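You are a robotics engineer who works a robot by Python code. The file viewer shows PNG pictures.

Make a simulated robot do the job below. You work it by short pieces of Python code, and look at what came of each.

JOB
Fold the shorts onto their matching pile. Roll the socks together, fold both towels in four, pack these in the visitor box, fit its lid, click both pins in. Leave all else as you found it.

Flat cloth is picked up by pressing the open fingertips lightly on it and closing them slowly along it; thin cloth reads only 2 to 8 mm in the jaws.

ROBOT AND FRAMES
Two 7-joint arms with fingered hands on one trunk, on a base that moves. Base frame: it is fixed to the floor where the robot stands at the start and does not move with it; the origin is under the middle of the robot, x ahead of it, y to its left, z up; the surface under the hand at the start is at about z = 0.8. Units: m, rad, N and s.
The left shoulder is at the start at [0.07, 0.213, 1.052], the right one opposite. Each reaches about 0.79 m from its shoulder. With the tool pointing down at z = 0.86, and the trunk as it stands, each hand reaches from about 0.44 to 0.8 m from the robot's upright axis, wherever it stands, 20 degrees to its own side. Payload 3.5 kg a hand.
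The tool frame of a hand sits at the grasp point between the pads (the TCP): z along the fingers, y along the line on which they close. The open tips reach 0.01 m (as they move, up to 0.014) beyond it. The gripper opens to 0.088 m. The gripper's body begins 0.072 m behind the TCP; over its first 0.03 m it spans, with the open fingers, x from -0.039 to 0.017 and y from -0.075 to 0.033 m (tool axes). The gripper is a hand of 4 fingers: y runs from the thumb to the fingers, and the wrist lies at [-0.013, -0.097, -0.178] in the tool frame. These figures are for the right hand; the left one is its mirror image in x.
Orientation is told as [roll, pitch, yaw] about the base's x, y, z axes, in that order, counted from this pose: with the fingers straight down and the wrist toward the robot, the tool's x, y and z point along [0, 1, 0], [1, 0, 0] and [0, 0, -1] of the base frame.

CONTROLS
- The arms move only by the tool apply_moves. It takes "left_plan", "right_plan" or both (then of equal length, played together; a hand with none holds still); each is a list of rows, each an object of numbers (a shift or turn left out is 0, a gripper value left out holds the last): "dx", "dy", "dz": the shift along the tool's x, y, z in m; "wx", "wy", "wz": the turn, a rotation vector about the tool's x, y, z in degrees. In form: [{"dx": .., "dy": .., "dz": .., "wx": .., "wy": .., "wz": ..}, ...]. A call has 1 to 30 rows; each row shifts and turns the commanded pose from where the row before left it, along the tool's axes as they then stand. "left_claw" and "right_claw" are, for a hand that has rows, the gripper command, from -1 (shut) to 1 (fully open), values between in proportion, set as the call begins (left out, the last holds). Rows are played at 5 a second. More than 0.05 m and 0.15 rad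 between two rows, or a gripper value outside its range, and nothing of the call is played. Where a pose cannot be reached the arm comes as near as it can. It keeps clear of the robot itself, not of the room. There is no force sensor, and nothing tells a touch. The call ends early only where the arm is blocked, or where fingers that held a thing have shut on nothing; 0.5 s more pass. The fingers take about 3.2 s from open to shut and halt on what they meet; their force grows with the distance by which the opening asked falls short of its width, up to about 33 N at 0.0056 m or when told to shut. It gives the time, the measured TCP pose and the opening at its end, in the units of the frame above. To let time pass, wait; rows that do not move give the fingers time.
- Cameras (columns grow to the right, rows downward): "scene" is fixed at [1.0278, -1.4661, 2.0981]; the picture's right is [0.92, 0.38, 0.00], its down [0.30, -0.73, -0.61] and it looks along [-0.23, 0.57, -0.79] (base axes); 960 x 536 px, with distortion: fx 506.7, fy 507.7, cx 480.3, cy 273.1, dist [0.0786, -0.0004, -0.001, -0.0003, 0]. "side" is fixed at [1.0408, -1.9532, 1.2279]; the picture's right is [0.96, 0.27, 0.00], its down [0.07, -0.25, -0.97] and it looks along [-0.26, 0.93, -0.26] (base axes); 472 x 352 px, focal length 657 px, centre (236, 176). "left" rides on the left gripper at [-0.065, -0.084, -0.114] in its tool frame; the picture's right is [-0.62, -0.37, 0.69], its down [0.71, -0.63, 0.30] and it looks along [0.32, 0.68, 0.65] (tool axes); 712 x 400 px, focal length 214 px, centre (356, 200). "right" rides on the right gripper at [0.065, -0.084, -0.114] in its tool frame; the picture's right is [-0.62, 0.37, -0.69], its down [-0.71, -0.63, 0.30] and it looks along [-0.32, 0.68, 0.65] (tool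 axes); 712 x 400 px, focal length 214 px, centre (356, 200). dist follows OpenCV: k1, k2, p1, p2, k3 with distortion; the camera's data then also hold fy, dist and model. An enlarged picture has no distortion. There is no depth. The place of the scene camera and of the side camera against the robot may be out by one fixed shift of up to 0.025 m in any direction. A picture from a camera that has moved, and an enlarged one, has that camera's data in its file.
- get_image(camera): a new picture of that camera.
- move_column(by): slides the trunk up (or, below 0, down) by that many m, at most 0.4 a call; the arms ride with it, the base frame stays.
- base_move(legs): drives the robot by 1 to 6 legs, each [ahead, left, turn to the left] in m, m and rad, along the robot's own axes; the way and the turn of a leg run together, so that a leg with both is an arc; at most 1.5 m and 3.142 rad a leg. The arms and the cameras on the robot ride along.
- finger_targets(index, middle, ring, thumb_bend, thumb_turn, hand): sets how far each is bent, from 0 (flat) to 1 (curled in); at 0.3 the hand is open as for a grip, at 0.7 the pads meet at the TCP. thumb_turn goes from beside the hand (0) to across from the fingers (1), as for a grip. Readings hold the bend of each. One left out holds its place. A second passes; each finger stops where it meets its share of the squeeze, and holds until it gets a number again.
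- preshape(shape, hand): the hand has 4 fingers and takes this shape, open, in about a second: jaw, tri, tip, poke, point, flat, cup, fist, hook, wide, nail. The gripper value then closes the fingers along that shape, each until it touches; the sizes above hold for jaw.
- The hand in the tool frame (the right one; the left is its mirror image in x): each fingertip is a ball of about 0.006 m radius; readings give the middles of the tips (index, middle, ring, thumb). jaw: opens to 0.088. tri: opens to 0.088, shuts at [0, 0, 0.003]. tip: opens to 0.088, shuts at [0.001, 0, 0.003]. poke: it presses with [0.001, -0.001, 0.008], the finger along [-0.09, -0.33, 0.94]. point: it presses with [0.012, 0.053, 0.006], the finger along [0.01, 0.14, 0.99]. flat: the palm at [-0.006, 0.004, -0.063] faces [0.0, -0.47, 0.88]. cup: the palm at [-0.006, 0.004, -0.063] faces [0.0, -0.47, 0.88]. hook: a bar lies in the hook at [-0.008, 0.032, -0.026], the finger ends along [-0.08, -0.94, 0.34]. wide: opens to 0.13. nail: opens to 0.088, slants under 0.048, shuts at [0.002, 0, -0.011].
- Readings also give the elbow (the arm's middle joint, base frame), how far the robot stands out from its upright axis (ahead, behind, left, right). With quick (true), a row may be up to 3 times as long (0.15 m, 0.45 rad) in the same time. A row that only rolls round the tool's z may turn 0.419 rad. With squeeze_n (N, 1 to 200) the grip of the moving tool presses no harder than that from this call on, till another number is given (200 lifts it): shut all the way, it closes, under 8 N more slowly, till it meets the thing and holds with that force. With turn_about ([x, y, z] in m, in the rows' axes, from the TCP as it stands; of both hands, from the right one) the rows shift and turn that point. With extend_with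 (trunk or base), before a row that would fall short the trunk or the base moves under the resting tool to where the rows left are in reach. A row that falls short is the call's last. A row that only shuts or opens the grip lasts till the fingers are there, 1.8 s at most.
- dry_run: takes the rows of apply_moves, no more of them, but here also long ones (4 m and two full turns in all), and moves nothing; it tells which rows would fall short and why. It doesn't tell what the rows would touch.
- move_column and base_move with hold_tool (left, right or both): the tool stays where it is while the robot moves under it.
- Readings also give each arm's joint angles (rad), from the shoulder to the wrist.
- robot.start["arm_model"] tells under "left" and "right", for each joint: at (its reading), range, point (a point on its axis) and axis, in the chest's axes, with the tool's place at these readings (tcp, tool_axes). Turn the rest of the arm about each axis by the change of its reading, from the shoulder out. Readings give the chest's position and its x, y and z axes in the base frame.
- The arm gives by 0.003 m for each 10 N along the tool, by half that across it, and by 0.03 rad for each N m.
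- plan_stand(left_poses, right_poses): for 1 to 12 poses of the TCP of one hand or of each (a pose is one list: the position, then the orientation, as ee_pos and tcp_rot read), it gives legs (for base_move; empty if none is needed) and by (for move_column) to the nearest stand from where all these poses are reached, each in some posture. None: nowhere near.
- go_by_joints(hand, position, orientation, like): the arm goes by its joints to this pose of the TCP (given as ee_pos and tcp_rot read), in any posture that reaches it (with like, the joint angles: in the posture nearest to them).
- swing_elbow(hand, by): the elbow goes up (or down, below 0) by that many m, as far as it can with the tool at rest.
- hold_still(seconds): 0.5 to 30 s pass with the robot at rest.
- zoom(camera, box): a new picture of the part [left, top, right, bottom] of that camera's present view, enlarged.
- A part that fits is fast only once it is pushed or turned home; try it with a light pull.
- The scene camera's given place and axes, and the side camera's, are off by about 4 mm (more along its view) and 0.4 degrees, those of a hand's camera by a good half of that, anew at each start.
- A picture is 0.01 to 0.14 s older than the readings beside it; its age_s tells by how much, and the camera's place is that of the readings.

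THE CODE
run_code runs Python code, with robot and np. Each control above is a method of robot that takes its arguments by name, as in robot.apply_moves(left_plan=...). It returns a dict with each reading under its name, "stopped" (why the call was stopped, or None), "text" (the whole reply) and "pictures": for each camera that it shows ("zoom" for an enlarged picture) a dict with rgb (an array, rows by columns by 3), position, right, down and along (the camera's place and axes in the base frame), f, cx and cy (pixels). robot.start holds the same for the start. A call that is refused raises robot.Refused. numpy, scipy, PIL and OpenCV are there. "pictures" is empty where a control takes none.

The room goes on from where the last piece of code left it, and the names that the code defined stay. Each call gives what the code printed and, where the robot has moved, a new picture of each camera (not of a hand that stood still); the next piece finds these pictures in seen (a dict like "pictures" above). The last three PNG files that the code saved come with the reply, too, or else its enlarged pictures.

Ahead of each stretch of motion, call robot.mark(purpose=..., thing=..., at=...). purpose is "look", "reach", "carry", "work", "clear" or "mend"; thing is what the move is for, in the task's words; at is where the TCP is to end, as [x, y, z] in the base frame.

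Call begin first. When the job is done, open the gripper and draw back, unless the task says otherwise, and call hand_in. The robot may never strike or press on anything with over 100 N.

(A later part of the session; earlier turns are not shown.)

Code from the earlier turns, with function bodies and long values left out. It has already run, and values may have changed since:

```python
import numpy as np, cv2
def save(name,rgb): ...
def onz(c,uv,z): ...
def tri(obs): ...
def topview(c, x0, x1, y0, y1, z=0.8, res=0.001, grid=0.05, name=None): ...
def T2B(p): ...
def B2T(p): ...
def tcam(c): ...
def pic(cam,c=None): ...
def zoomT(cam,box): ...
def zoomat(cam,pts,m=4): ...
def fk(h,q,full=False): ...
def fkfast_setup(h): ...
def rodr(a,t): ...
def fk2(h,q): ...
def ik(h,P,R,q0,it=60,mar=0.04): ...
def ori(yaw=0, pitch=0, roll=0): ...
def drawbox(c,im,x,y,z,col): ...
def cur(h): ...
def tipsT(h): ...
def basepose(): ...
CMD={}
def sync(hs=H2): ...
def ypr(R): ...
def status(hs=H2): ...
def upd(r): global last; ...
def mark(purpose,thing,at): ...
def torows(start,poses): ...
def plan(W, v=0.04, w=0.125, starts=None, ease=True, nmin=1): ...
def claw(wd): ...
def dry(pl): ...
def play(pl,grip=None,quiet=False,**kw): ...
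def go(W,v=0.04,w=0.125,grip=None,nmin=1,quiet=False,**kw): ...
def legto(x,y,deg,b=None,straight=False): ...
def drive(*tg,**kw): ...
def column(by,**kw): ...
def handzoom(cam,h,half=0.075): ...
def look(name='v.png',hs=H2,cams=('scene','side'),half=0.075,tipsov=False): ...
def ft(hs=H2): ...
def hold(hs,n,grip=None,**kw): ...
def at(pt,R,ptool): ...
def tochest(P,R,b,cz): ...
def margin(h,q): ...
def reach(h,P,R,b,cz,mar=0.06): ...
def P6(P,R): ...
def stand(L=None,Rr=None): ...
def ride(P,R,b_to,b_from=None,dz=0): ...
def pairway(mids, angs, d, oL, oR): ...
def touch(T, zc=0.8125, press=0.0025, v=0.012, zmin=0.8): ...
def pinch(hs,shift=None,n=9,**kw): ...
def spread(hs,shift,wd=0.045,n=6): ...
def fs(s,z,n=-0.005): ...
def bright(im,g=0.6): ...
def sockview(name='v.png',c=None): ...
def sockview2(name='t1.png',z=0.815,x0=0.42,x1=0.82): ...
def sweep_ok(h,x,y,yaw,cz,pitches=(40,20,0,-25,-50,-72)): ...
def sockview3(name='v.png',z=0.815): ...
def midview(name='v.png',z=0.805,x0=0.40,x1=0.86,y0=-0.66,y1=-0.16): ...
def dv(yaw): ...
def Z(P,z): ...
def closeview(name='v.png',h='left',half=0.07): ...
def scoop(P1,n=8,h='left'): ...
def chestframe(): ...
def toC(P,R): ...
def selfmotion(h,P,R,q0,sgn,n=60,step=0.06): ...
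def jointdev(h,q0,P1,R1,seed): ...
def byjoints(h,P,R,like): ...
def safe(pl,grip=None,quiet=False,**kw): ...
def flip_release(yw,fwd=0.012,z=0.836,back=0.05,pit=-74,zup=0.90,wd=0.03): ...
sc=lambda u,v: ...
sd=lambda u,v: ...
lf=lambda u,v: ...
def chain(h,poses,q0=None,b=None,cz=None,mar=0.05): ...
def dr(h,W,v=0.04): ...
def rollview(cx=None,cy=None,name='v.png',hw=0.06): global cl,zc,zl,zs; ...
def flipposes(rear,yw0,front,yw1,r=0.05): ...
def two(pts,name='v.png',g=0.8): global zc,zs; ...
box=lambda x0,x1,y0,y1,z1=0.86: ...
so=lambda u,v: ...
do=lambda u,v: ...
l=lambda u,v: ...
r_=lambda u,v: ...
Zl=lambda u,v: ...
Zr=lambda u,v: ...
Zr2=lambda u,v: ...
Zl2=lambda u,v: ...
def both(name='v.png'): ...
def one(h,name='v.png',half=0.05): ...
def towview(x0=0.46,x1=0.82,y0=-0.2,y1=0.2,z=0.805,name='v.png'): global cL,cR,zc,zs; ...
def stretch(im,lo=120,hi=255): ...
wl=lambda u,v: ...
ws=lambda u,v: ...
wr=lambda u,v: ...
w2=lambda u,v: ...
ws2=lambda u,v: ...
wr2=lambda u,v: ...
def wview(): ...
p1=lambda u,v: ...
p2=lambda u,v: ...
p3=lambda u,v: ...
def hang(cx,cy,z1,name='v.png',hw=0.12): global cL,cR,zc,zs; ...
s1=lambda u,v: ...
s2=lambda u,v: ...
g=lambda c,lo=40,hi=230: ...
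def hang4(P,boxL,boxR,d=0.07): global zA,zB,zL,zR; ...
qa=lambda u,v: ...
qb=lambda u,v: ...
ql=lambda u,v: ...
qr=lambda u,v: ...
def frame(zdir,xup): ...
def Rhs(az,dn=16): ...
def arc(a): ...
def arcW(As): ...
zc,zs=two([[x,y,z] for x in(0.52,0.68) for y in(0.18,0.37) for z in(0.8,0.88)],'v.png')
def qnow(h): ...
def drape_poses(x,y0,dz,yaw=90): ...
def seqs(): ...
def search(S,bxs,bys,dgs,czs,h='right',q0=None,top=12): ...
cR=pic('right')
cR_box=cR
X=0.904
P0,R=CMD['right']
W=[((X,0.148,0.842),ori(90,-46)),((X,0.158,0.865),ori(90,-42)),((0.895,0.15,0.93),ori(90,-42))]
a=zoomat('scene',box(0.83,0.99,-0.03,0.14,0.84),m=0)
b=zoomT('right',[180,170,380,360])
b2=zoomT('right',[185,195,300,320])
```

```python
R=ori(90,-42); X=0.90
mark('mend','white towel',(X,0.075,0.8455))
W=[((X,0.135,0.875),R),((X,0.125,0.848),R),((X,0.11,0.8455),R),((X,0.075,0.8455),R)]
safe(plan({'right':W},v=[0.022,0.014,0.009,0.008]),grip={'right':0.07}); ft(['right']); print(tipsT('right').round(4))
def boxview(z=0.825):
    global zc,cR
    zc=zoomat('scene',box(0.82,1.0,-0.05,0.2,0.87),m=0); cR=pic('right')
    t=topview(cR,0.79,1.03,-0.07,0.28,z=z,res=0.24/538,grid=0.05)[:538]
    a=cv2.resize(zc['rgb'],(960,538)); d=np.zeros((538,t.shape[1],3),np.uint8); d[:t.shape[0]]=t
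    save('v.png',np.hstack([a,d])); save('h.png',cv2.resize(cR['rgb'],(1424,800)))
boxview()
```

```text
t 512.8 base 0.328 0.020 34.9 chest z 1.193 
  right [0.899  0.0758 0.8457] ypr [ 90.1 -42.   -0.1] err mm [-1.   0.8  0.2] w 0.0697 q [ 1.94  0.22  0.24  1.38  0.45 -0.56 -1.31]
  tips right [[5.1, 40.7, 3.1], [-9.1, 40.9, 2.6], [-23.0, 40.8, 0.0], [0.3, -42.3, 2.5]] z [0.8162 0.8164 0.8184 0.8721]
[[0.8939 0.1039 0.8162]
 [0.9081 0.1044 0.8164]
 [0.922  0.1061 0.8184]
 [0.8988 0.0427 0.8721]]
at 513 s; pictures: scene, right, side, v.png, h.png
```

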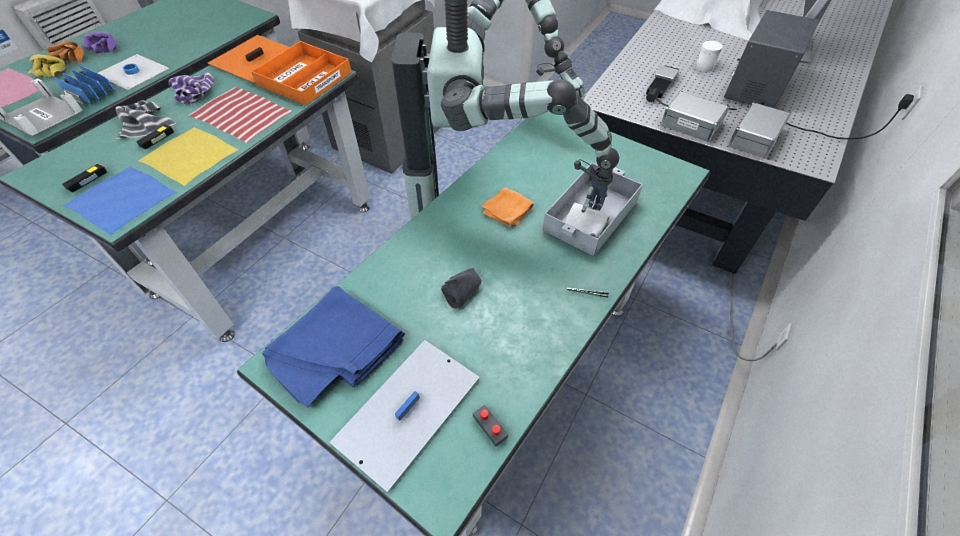

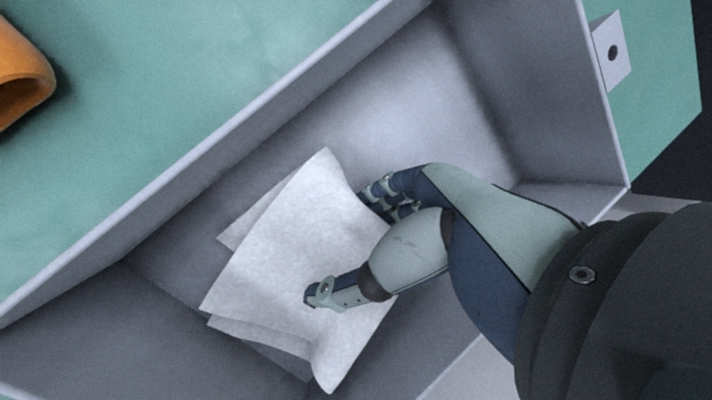

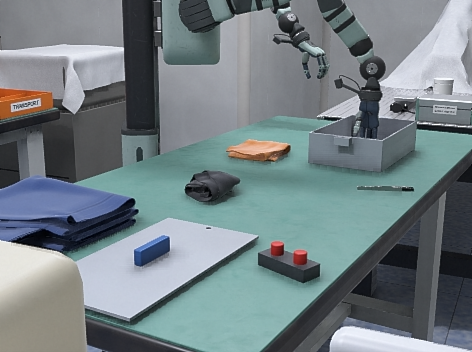

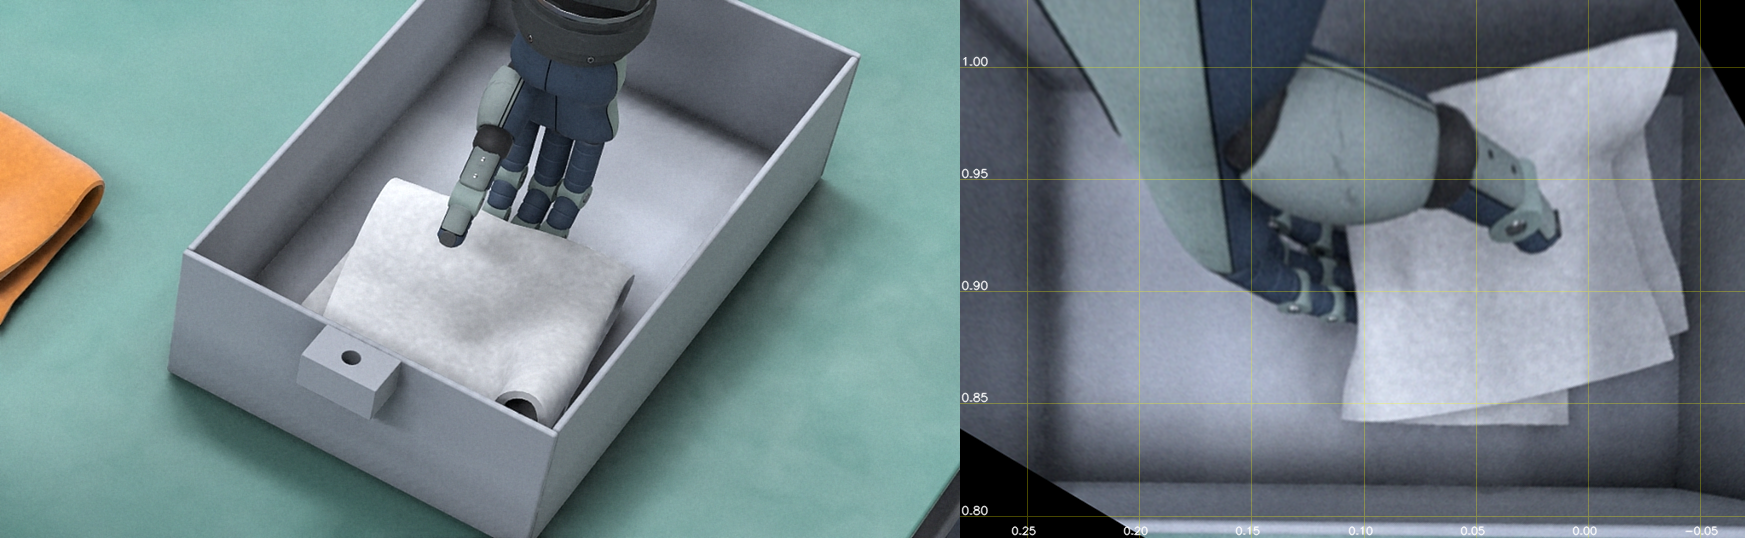

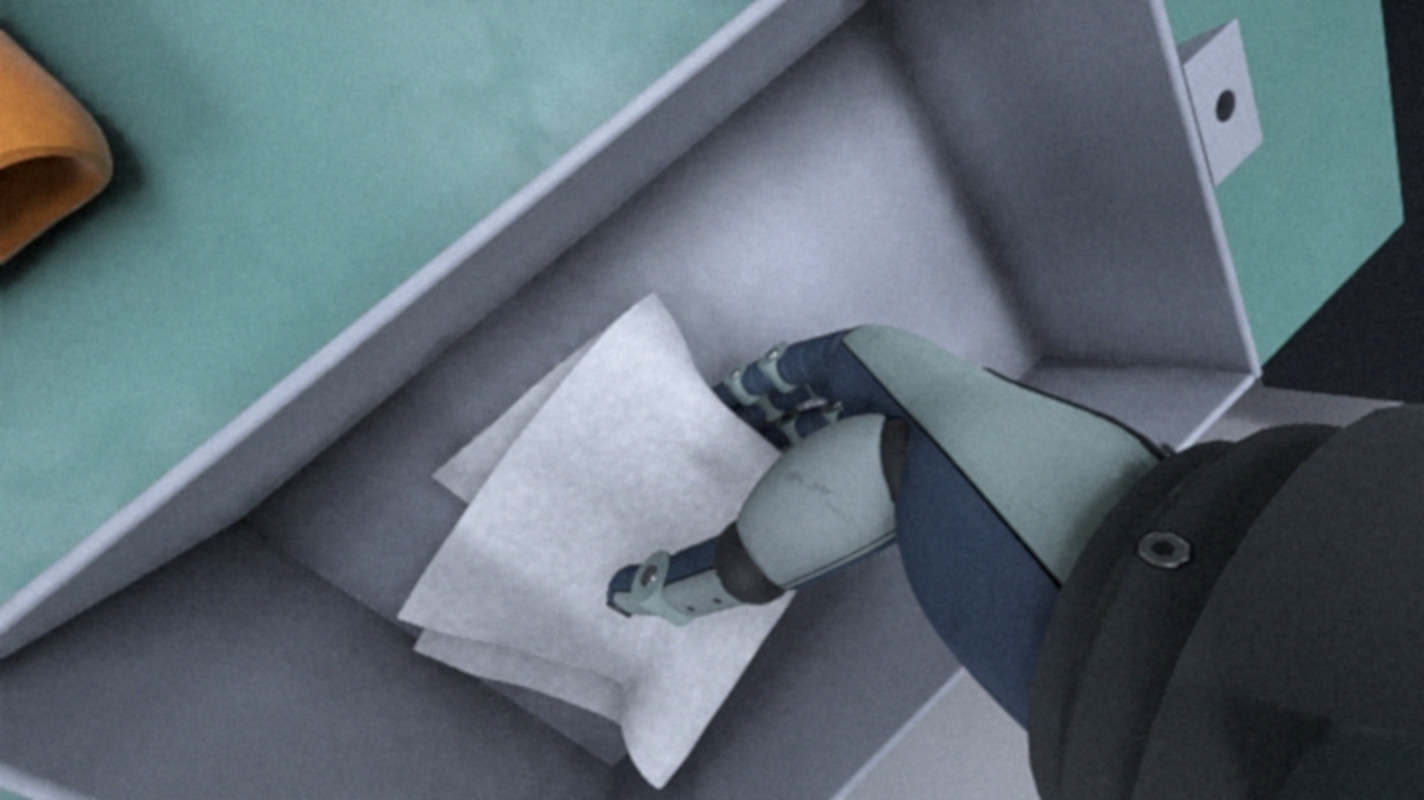

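```python
mark('mend','white towel',(X,0.05,0.8445))
safe(plan({'right':[((X,0.05,0.8445),R)]},v=0.007)); ft(['right'])
boxview()
```

```text
t 514.3 base 0.328 0.020 34.9 chest z 1.193 
  right [0.8991 0.0507 0.8452] ypr [ 90.1 -42.    0. ] err mm [-0.9  0.7  0.7] w 0.0697 q [ 1.96  0.28  0.24  1.44  0.48 -0.51 -1.36]
  tips right [[5.1, 40.7, 3.1], [-9.1, 40.9, 2.6], [-23.0, 40.8, 0.0], [0.3, -42.3, 2.5]] z [0.8157 0.8159 0.8179 0.8716]
at 514 s; pictures: scene, right, side, v.png, h.png
```

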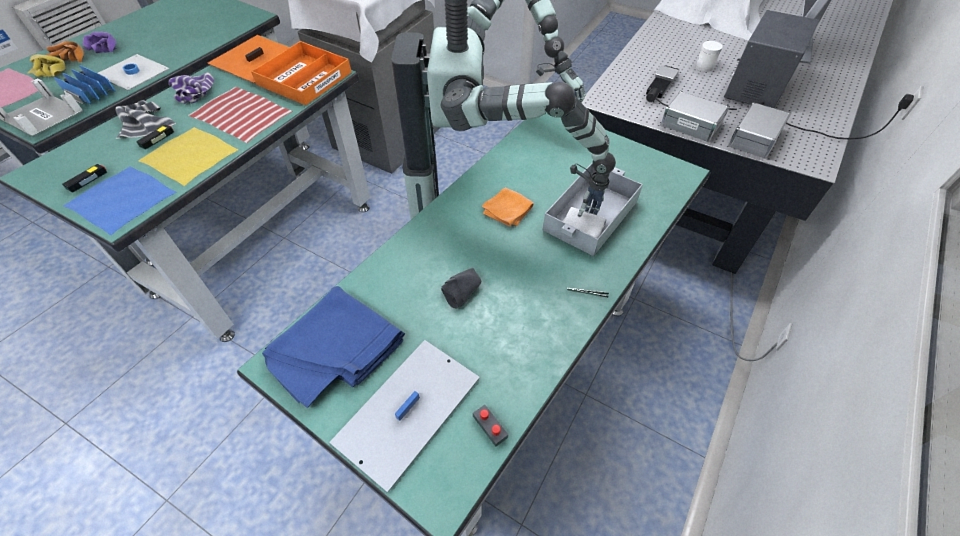

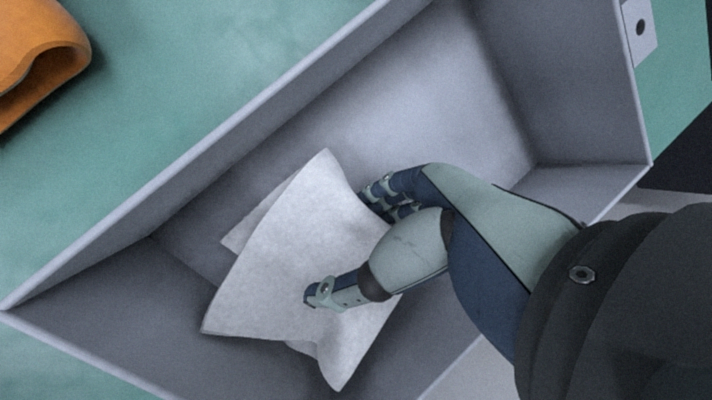

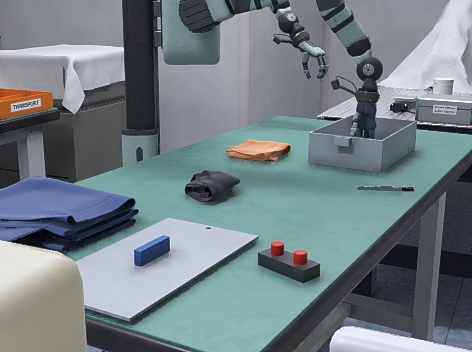

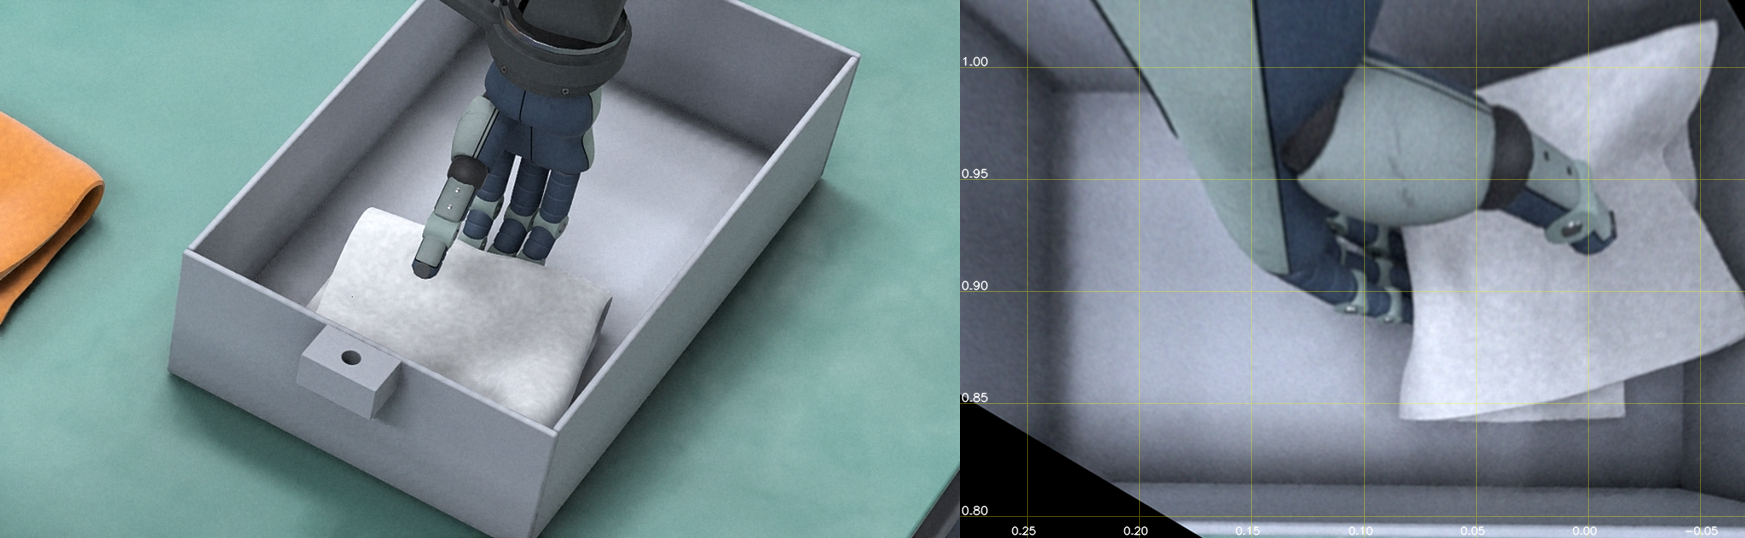

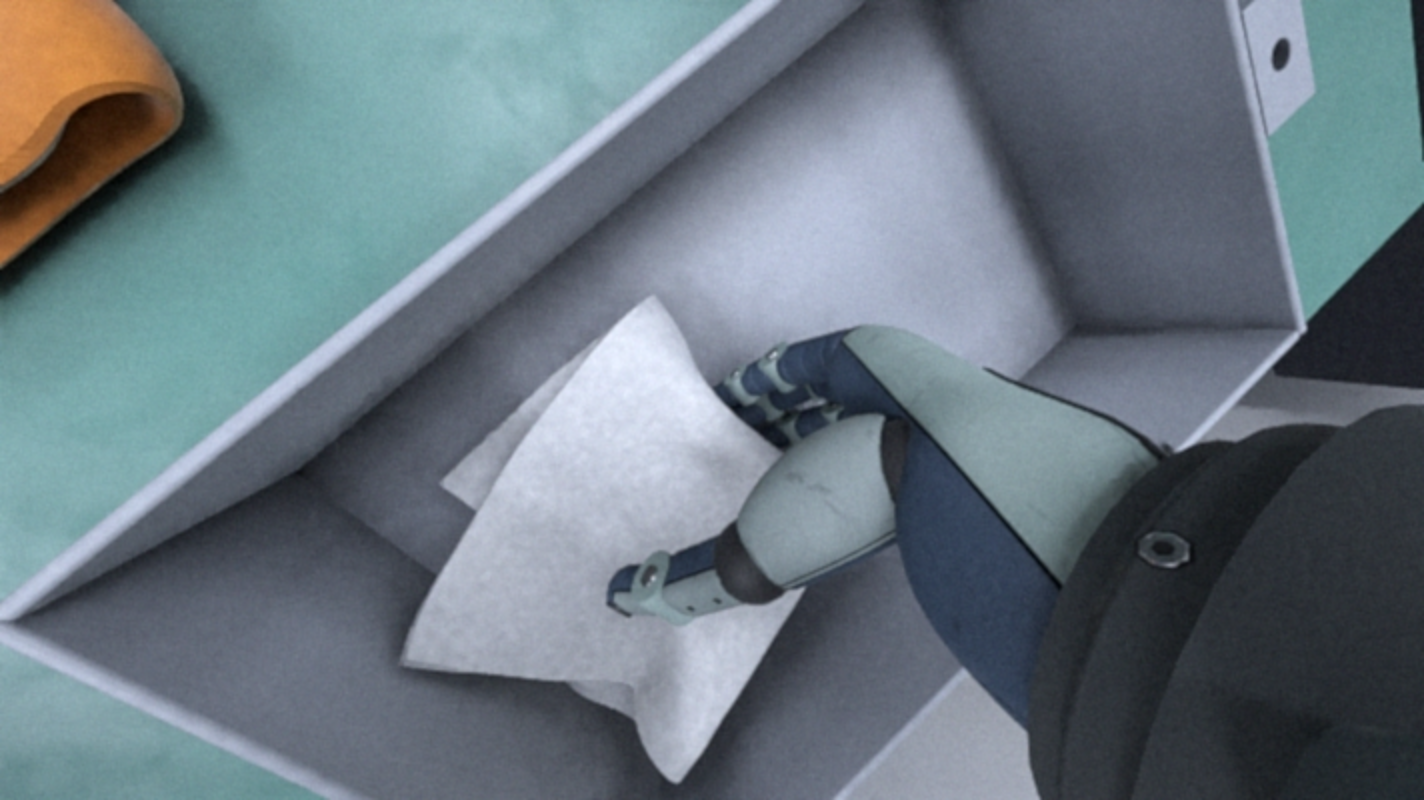

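```python
mark('mend','white towel',(0.888,0.045,0.877))
safe(plan({'right':[((0.897,0.068,0.849),R),((0.892,0.069,0.872),R),((0.888,0.045,0.879),R)]},v=0.011)); ft(['right'])
boxview()
```

```text
t 516.6 base 0.328 0.020 34.9 chest z 1.193 
  right [0.8871 0.0453 0.8799] ypr [ 90.1 -42.    0. ] err mm [-0.9  0.3  0.9] w 0.0697 q [ 2.08  0.3   0.24  1.57  0.5  -0.51 -1.35]
  tips right [[5.1, 40.7, 3.1], [-9.1, 40.9, 2.6], [-23.0, 40.8, 0.0], [0.3, -42.3, 2.5]] z [0.8504 0.8506 0.8526 0.9063]
at 517 s; pictures: scene, right, side, v.png, h.png
```

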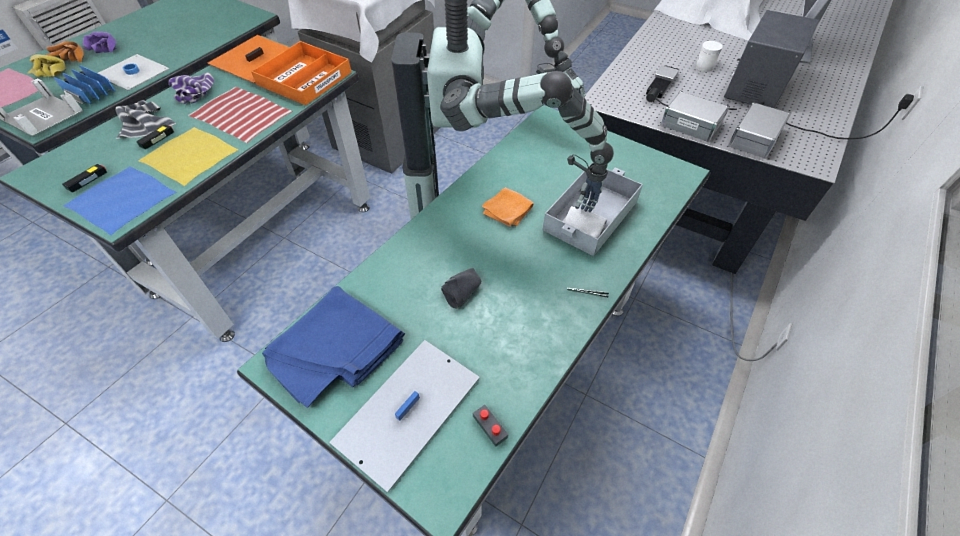

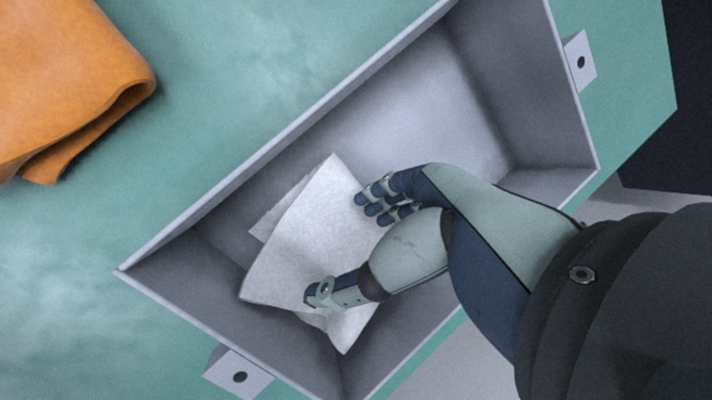

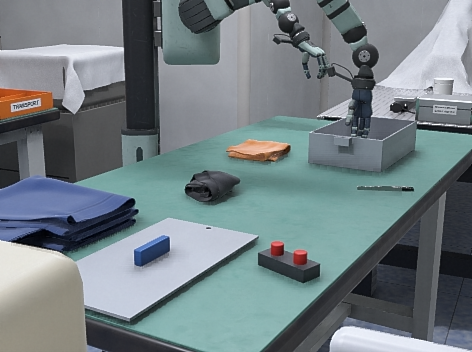

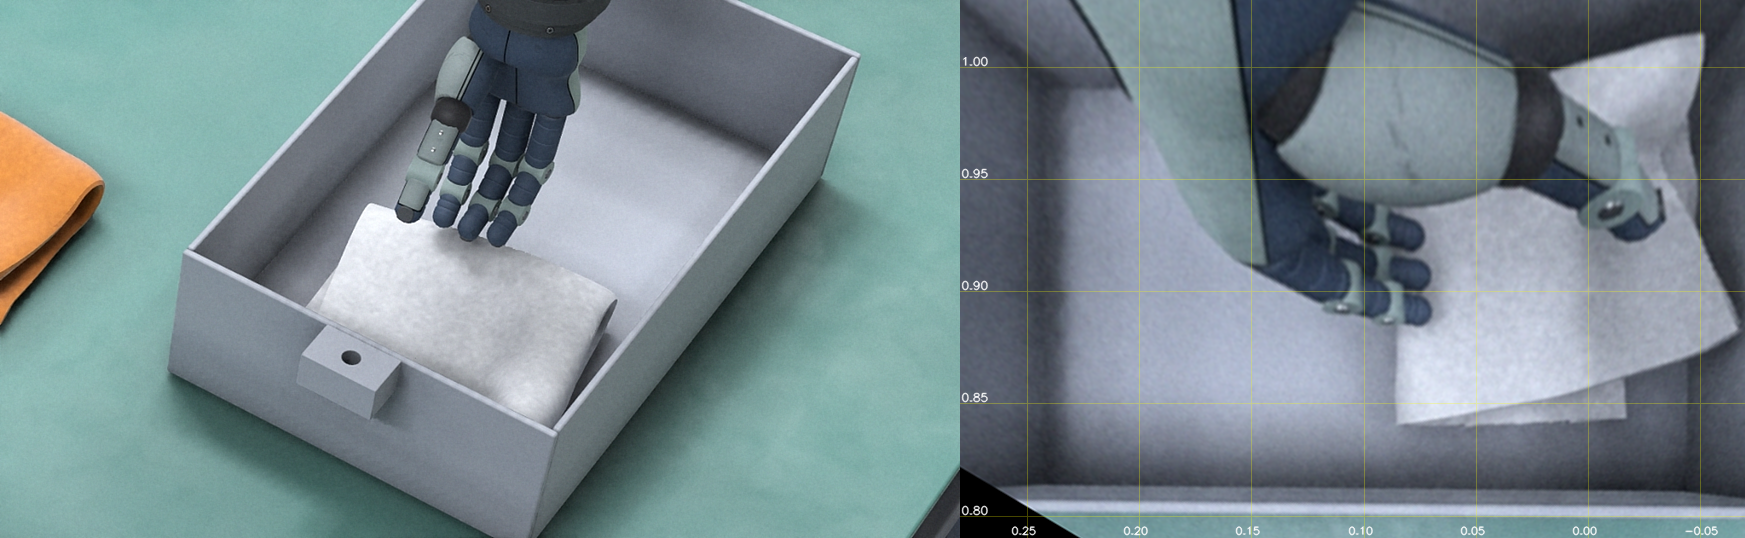

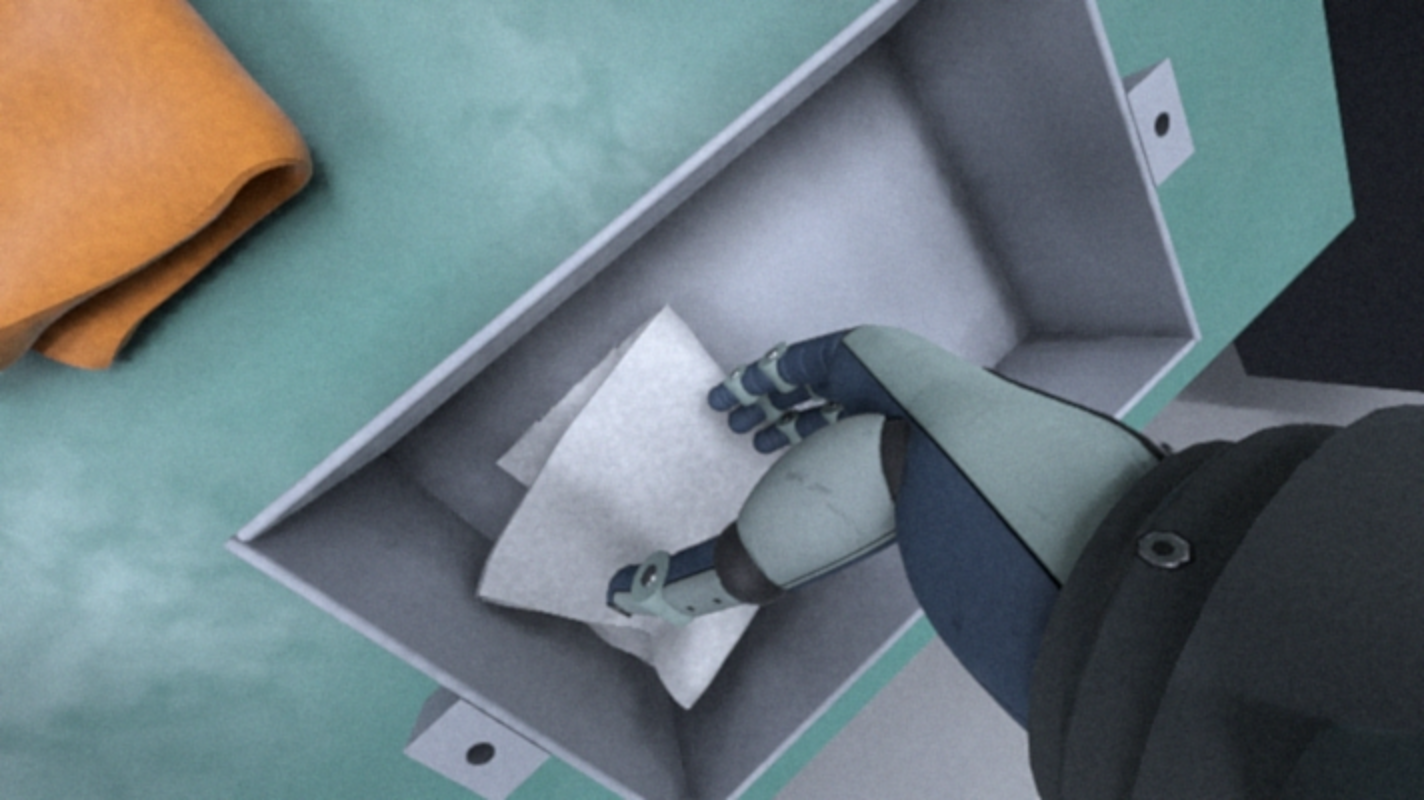

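```python
mark('mend','white towel',(0.885,0.056,0.8545))
safe(plan({'right':[((0.887,0.031,0.868),R),((0.887,0.029,0.8545),R),((0.886,0.036,0.854),R),((0.883,0.056,0.854),R)]},v=[0.01,0.007,0.005,0.005])); ft(['right']); print(tipsT('right').round(4))
boxview()
```

```text
t 519.3 base 0.328 0.020 34.9 chest z 1.193 
  right [0.8822 0.0568 0.8556] ypr [ 90.  -42.   -0.1] err mm [-0.8  0.8  1.6] w 0.0694 q [ 2.01  0.27  0.25  1.52  0.48 -0.48 -1.31]
  tips right [[5.1, 40.7, 3.1], [-9.1, 40.9, 2.6], [-23.4, 42.0, 0.9], [0.3, -42.3, 2.5]] z [0.8261 0.8263 0.8268 0.882 ]
[[0.8771 0.085  0.8261]
 [0.8913 0.0855 0.8263]
 [0.9056 0.0874 0.8268]
 [0.8819 0.0237 0.882 ]]
at 519 s; pictures: scene, right, side, v.png, h.png
```

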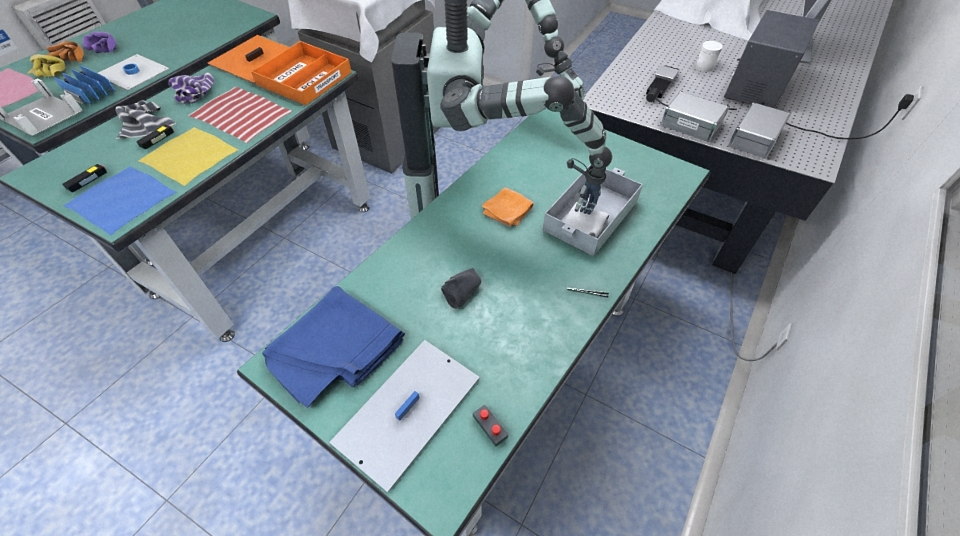

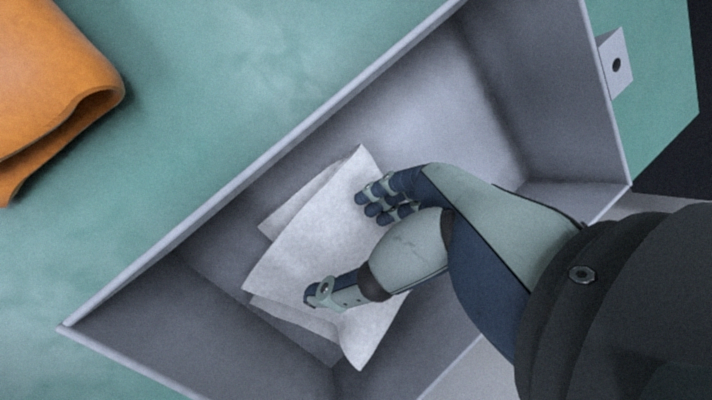

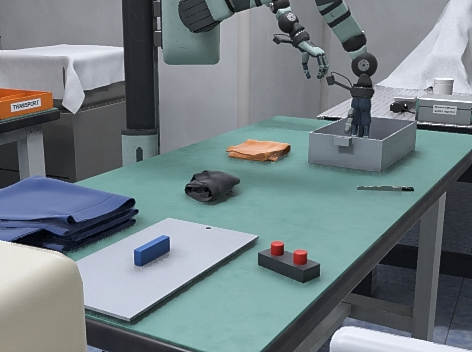

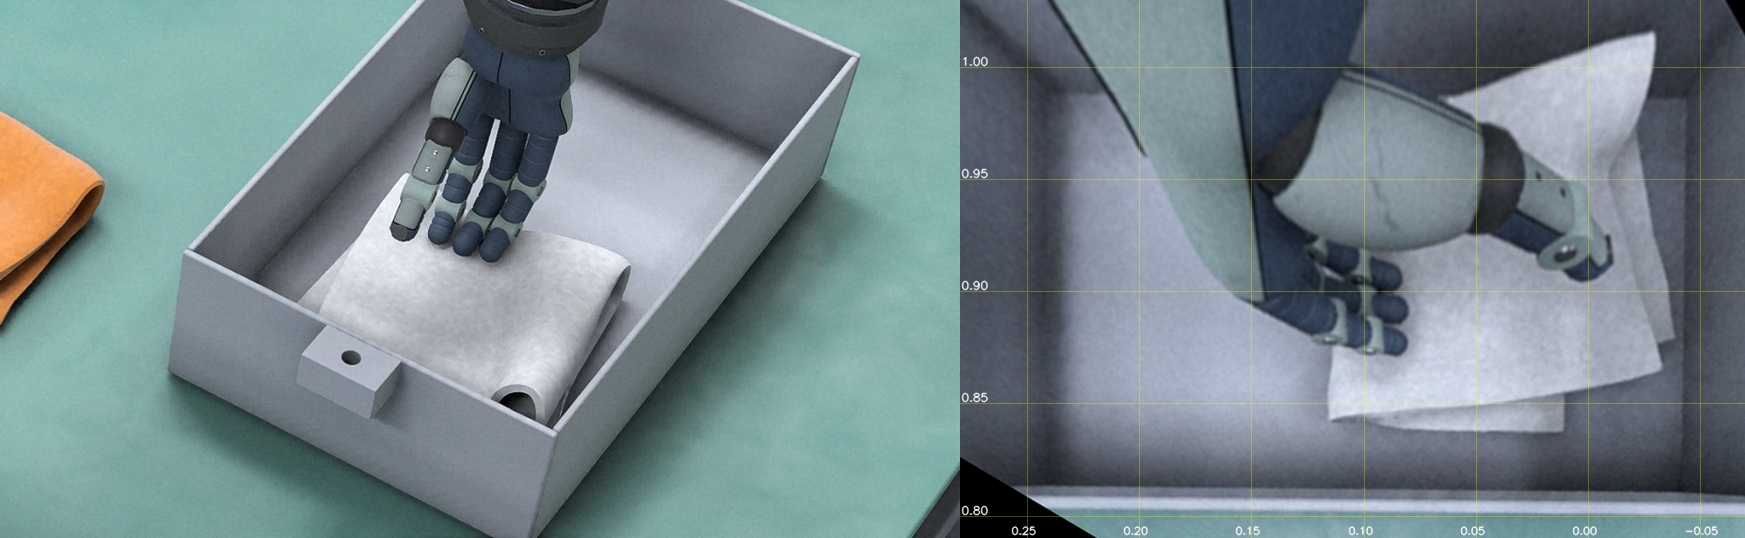

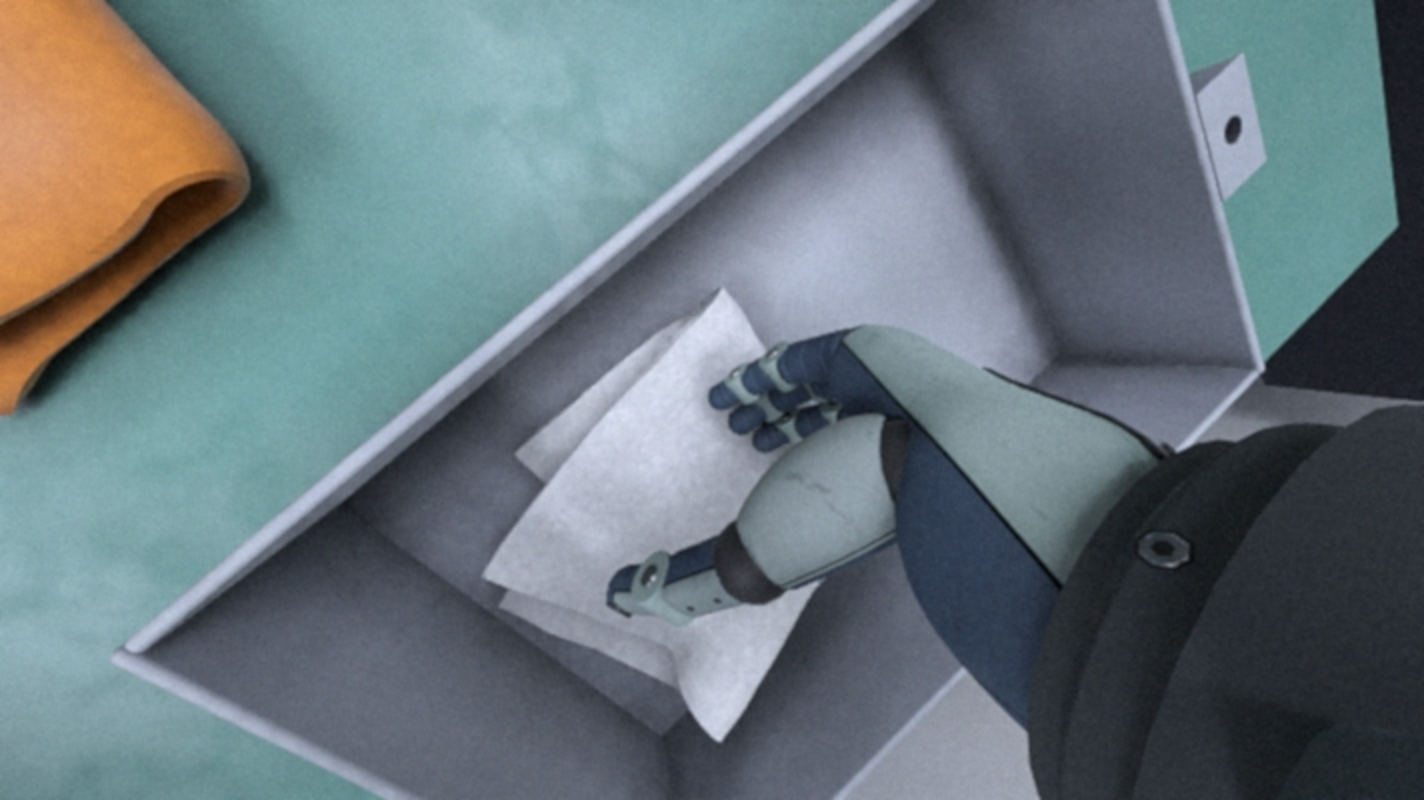

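```python
X=0.903
S=[(np.array([0.87,0.07,0.94]),ori(90,-42)),(np.array([0.76,0.08,0.93]),ori(87,-44)),(np.array([0.657,0.055,0.85]),ori(84,-47)),(np.array([0.652,0.0,0.816]),ori(84,-47)),(np.array([0.655,-0.05,0.92]),ori(84,-35)),(np.array([0.72,-0.12,0.975]),ori(86,-30)),
   (np.array([X,-0.13,0.965]),ori(90,-35)),(np.array([X,-0.04,0.96]),ori(90,-42)),(np.array([X,0.05,0.92]),ori(90,-48)),(np.array([X,0.10,0.85]),ori(90,-50)),(np.array([X,0.135,0.86]),ori(90,-44))]
r=search(S,(0.26,0.28,0.30,0.32),(-0.06,-0.03,0.0,0.02,0.05),(15,20,25,30),(1.13,1.19))
cR=pic('right'); save('t.png',topview(cR_box,0.55,0.76,-0.14,0.06,z=0.82,res=0.0004,grid=0.02))
```

```text
(0.04, 0.26, 0.05, 30, 1.13, [0.04, 0.35, 2.04, 0.07, 0.83, 0.84, 1.44])
(0.04, 0.28, 0.05, 30, 1.19, [0.04, 0.36, 2.09, 0.04, 0.8, 0.99, 1.2])
(0.04, 0.32, 0.05, 15, 1.13, [0.14, 0.04, 1.83, 0.07, 0.7, 0.76, 1.1])
(-0.05, 0.3, 0.05, 20, 1.13, [0.05, 0.12, 1.91, 0.06, 0.71, 0.74, 1.07])
(-0.08, 0.3, 0.0, 30, 1.19, [0.11, 0.24, 1.99, 0.04, 0.73, 0.83, 1.19])
(-0.08, 0.3, 0.02, 25, 1.13, [0.05, 0.16, 1.91, 0.04, 0.53, 0.73, 1.03])
(-0.08, 0.32, 0.02, 20, 1.13, [0.1, 0.05, 1.83, 0.05, 0.67, 0.71, 1.14])
(-0.13, 0.28, 0.05, 25, 1.13, [0.04, 0.21, 1.99, 0.07, 0.36, 0.72, 0.85])
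(-0.14, 0.28, 0.02, 30, 1.13, [0.06, 0.26, 2.0, 0.04, 0.16, 0.72, 0.83])
(-0.15, 0.32, -0.03, 30, 1.19, [0.19, 0.17, 1.92, 0.05, 0.7, 0.78, 1.26])
(-0.15, 0.32, 0.0, 25, 1.19, [0.22, 0.12, 1.92, 0.05, 0.72, 0.78, 1.23])
(-0.16, 0.26, 0.05, 30, 1.19, [0.04, 0.35, 2.11, 0.11, 0.82, 0.78, 1.08])
26
at 519 s; pictures: t.png
```

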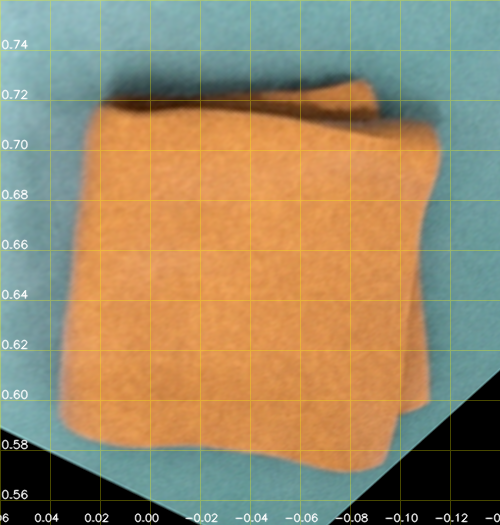

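```python
yw=84; f=dv(yw); E=np.array([0.650,0.029,0]); R=ori(yw,-48)
B=(0.22,0.02,27)
S=[(Z(E+0.03*f,0.88),R),(Z(E-0.03*f,0.816),R),(Z(E-0.08*f,0.92),ori(yw,-35)),(np.array([0.72,-0.11,0.975]),ori(84,-30))]
for q,e in chain('right',S,qnow('right'),B,1.193): print(q.round(2),round(e,4))
mark('reach','orange towel',Z(E+0.012*f,0.832))
ok=safe(plan({'right':[((0.882,0.06,0.885),ori(90,-43)),((0.86,0.07,0.935),ori(91,-46)),((0.82,0.085,0.945),ori(92,-47))]},v=0.025),grip={'right':0.037})
if ok:
    drive(B)
    safe(plan({'right':[(Z(E+0.035*f+[0.008,0,0],0.875),R),(Z(E+0.014*f,0.834),R)]},v=[0.028,0.016])); ft(['right']); print(tipsT('right').round(4))
    cR=pic('right'); save('t.png',np.hstack([topview(cR,0.55,0.76,-0.14,0.08,z=0.815,res=0.0004,grid=0.02)]))
    two(box(0.56,0.75,-0.13,0.08,0.88))
```

```text
[ 2.08  0.02  0.48  1.75  0.63 -0.46 -1.  ] 0.0
[ 1.94  0.11  0.37  1.83  0.56 -0.23 -1.04] 0.0002
[ 2.41  0.47  0.26  2.23  0.5  -0.18 -1.21] 0.0
[ 2.64  0.64  0.05  2.02  0.52 -0.45 -1.55] 0.0
t 521.3 base 0.328 0.020 34.9 chest z 1.193 
  right [0.8183 0.0859 0.9455] ypr [ 91.9 -46.9  -0.1] err mm [-1.7  0.9  0.5] w 0.0377 q [ 2.26  0.16  0.38  1.76  0.63 -0.59 -1.19]
t 523.1 base 0.220 0.021 27.3 chest z 1.193 
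  left [0.5602 0.3678 0.9763] ypr [-12.8   4.9  -0.1] err mm [0. 0. 0.] w 0.0288 q [ 2.44  0.7   0.36  2.22  0.14  0.17 -1.05]
  right [0.7139 0.0182 0.9449] ypr [ 84.  -46.9   0. ] err mm [0. 0. 0.] w 0.0377 q [ 2.26  0.16  0.38  1.75  0.63 -0.59 -1.19]
t 525.2 base 0.220 0.021 27.3 chest z 1.193 
  right [0.6512 0.0431 0.8338] ypr [ 84.  -47.9  -0. ] err mm [-0.3  0.2 -0.2] w 0.0377 q [ 1.98  0.03  0.43  1.77  0.58 -0.33 -0.99]
  tips right [[4.5, 23.6, 3.9], [-9.0, 24.0, 3.5], [-23.2, 25.3, 1.3], [-0.5, -26.0, 2.7]] z [0.8137 0.8136 0.8142 0.8513]
[[0.648  0.0565 0.8137]
 [0.6615 0.0556 0.8136]
 [0.6759 0.0566 0.8142]
 [0.6496 0.0238 0.8513]]
at 525 s; pictures: scene, right, left, side, t.png, v.png
```

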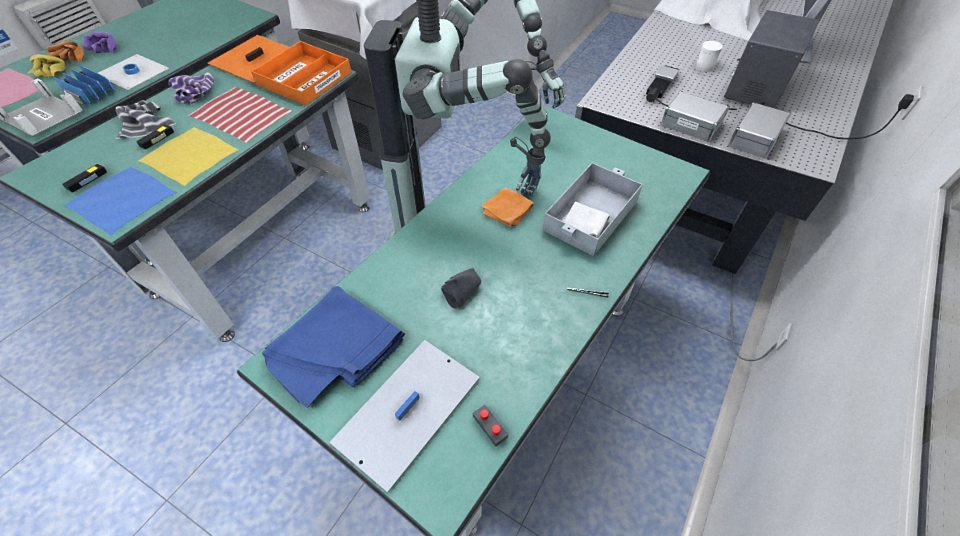

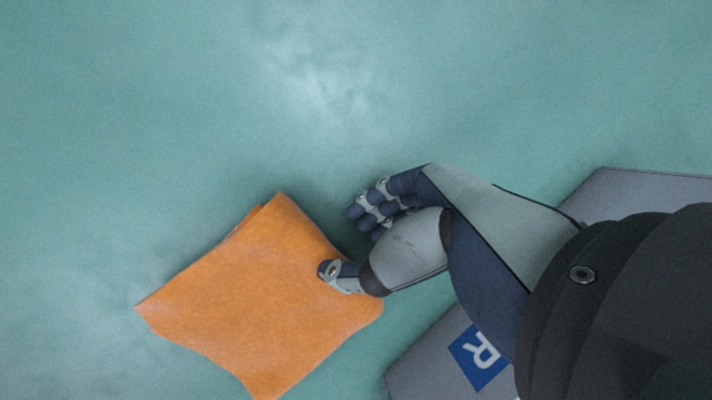

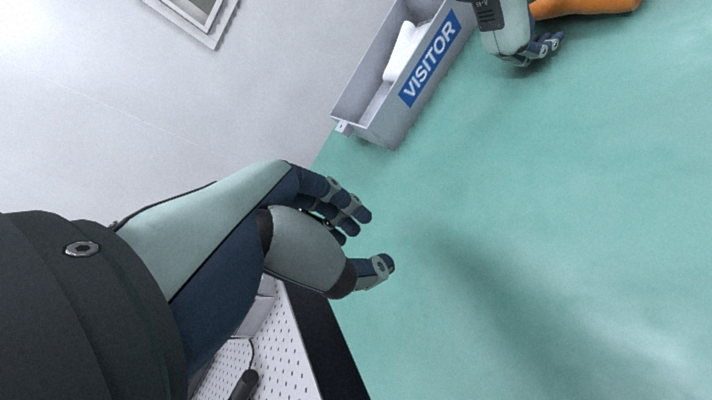

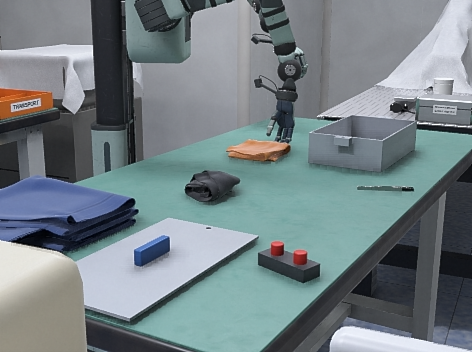

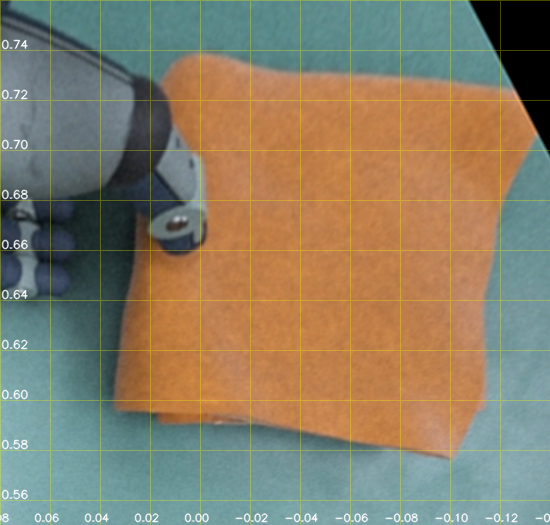

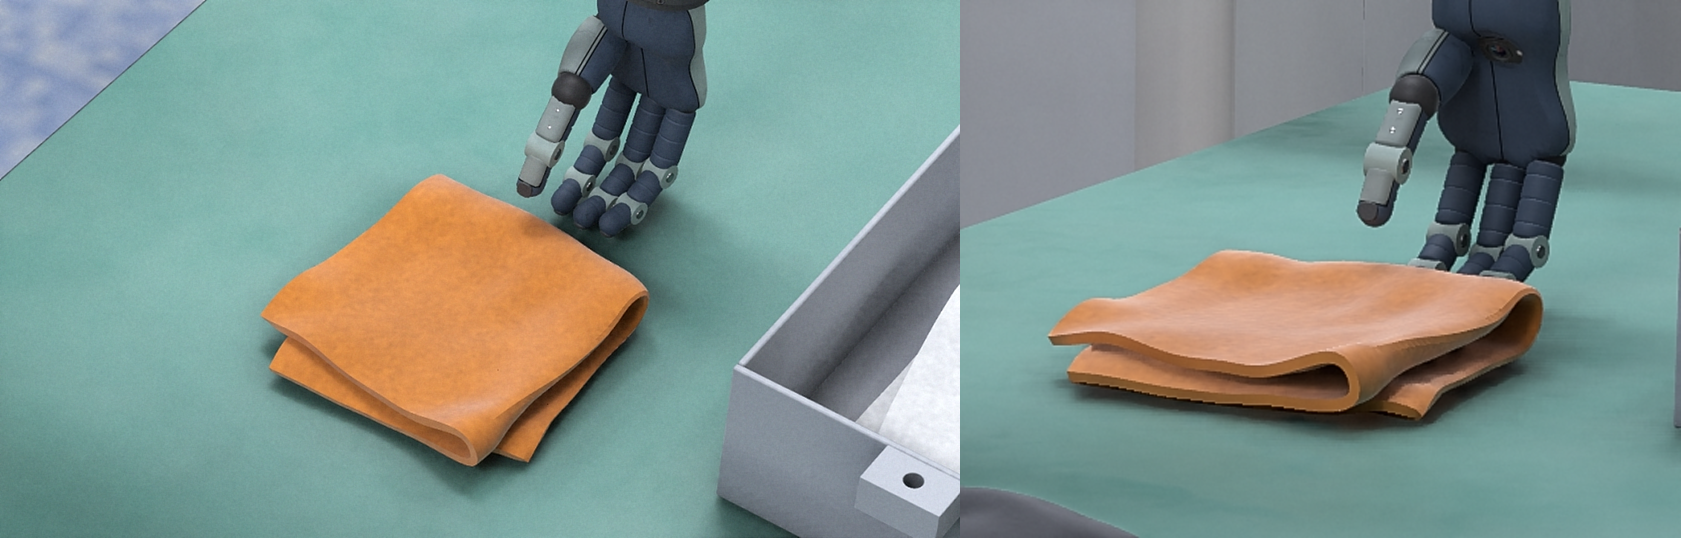

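```python
E=np.array([0.654,0.026,0])
mark('reach','orange towel',Z(E-0.028*f,0.816))
safe(plan({'right':[(Z(E+0.006*f,0.830),R),(Z(E-0.008*f,0.829),R)]},v=0.008),quiet=True)
P0,R=CMD['right']; P1=Z(E-0.019*f,0.8205)
play({'right':[(P0+(P1-P0)*np.array([a,a,b]),R) for a,b in [(0.05,0.25),(0.25,0.45),(0.5,0.7),(0.8,0.95),(1,1)]]},grip={'right':0.02},quiet=True); ft(['right'])
z0=zoomT('right',[280,150,460,300])
P0,R=CMD['right']; P1=Z(E-0.029*f,0.8165)
play({'right':[(P0+(P1-P0)*a,R) for a in (0.1,0.4,0.8,1,1,1)]},grip={'right':0.002}); ft(['right'])
z1=zoomT('right',[280,150,460,300])
mark('carry','orange towel',Z(E-0.04*f,0.86))
safe(plan({'right':[(Z(E-0.040*f,0.86),ori(yw,-46))]},v=0.015)); ft(['right'])
two(box(0.56,0.75,-0.13,0.08,0.90))
z=zoomT('right',[220,120,500,340]); save('r.png',np.hstack([z0['rgb'],z1['rgb'],z['rgb']]))
```

```text
tips right [[4.1, 15.6, 4.2], [-9.1, 11.6, 1.9], [-22.9, 16.8, 0.4], [0.0, -17.8, 3.5]] z [0.8078 0.8123 0.8095 0.8329]
t 529.7 base 0.220 0.021 27.3 chest z 1.193 
  right [ 0.6513 -0.0012  0.8185] ypr [ 83.9 -47.7  -0.3] err mm [0.3 1.6 2. ] w 0.0020 q [ 1.97  0.11  0.35  1.86  0.53 -0.22 -1.03]
  tips right [[5.2, 7.2, 4.8], [-9.0, 5.7, 2.8], [-24.8, 1.3, 0.6], [-0.2, -11.1, 2.6]] z [0.8099 0.8124 0.8172 0.825 ]
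t 530.9 base 0.220 0.021 27.3 chest z 1.192 
  right [ 0.6495 -0.0142  0.8601] ypr [ 84.1 -46.2  -0.2] err mm [-0.3 -0.4  0.1] w 0.0006 q [ 2.12  0.19  0.36  1.99  0.55 -0.23 -1.06]
  tips right [[5.1, 8.1, 3.8], [-9.4, 7.3, 4.2], [-23.0, 1.3, 1.0], [-0.3, -11.9, 4.0]] z [0.8516 0.8519 0.8585 0.8659]
at 531 s; pictures: scene, right, side, v.png
```

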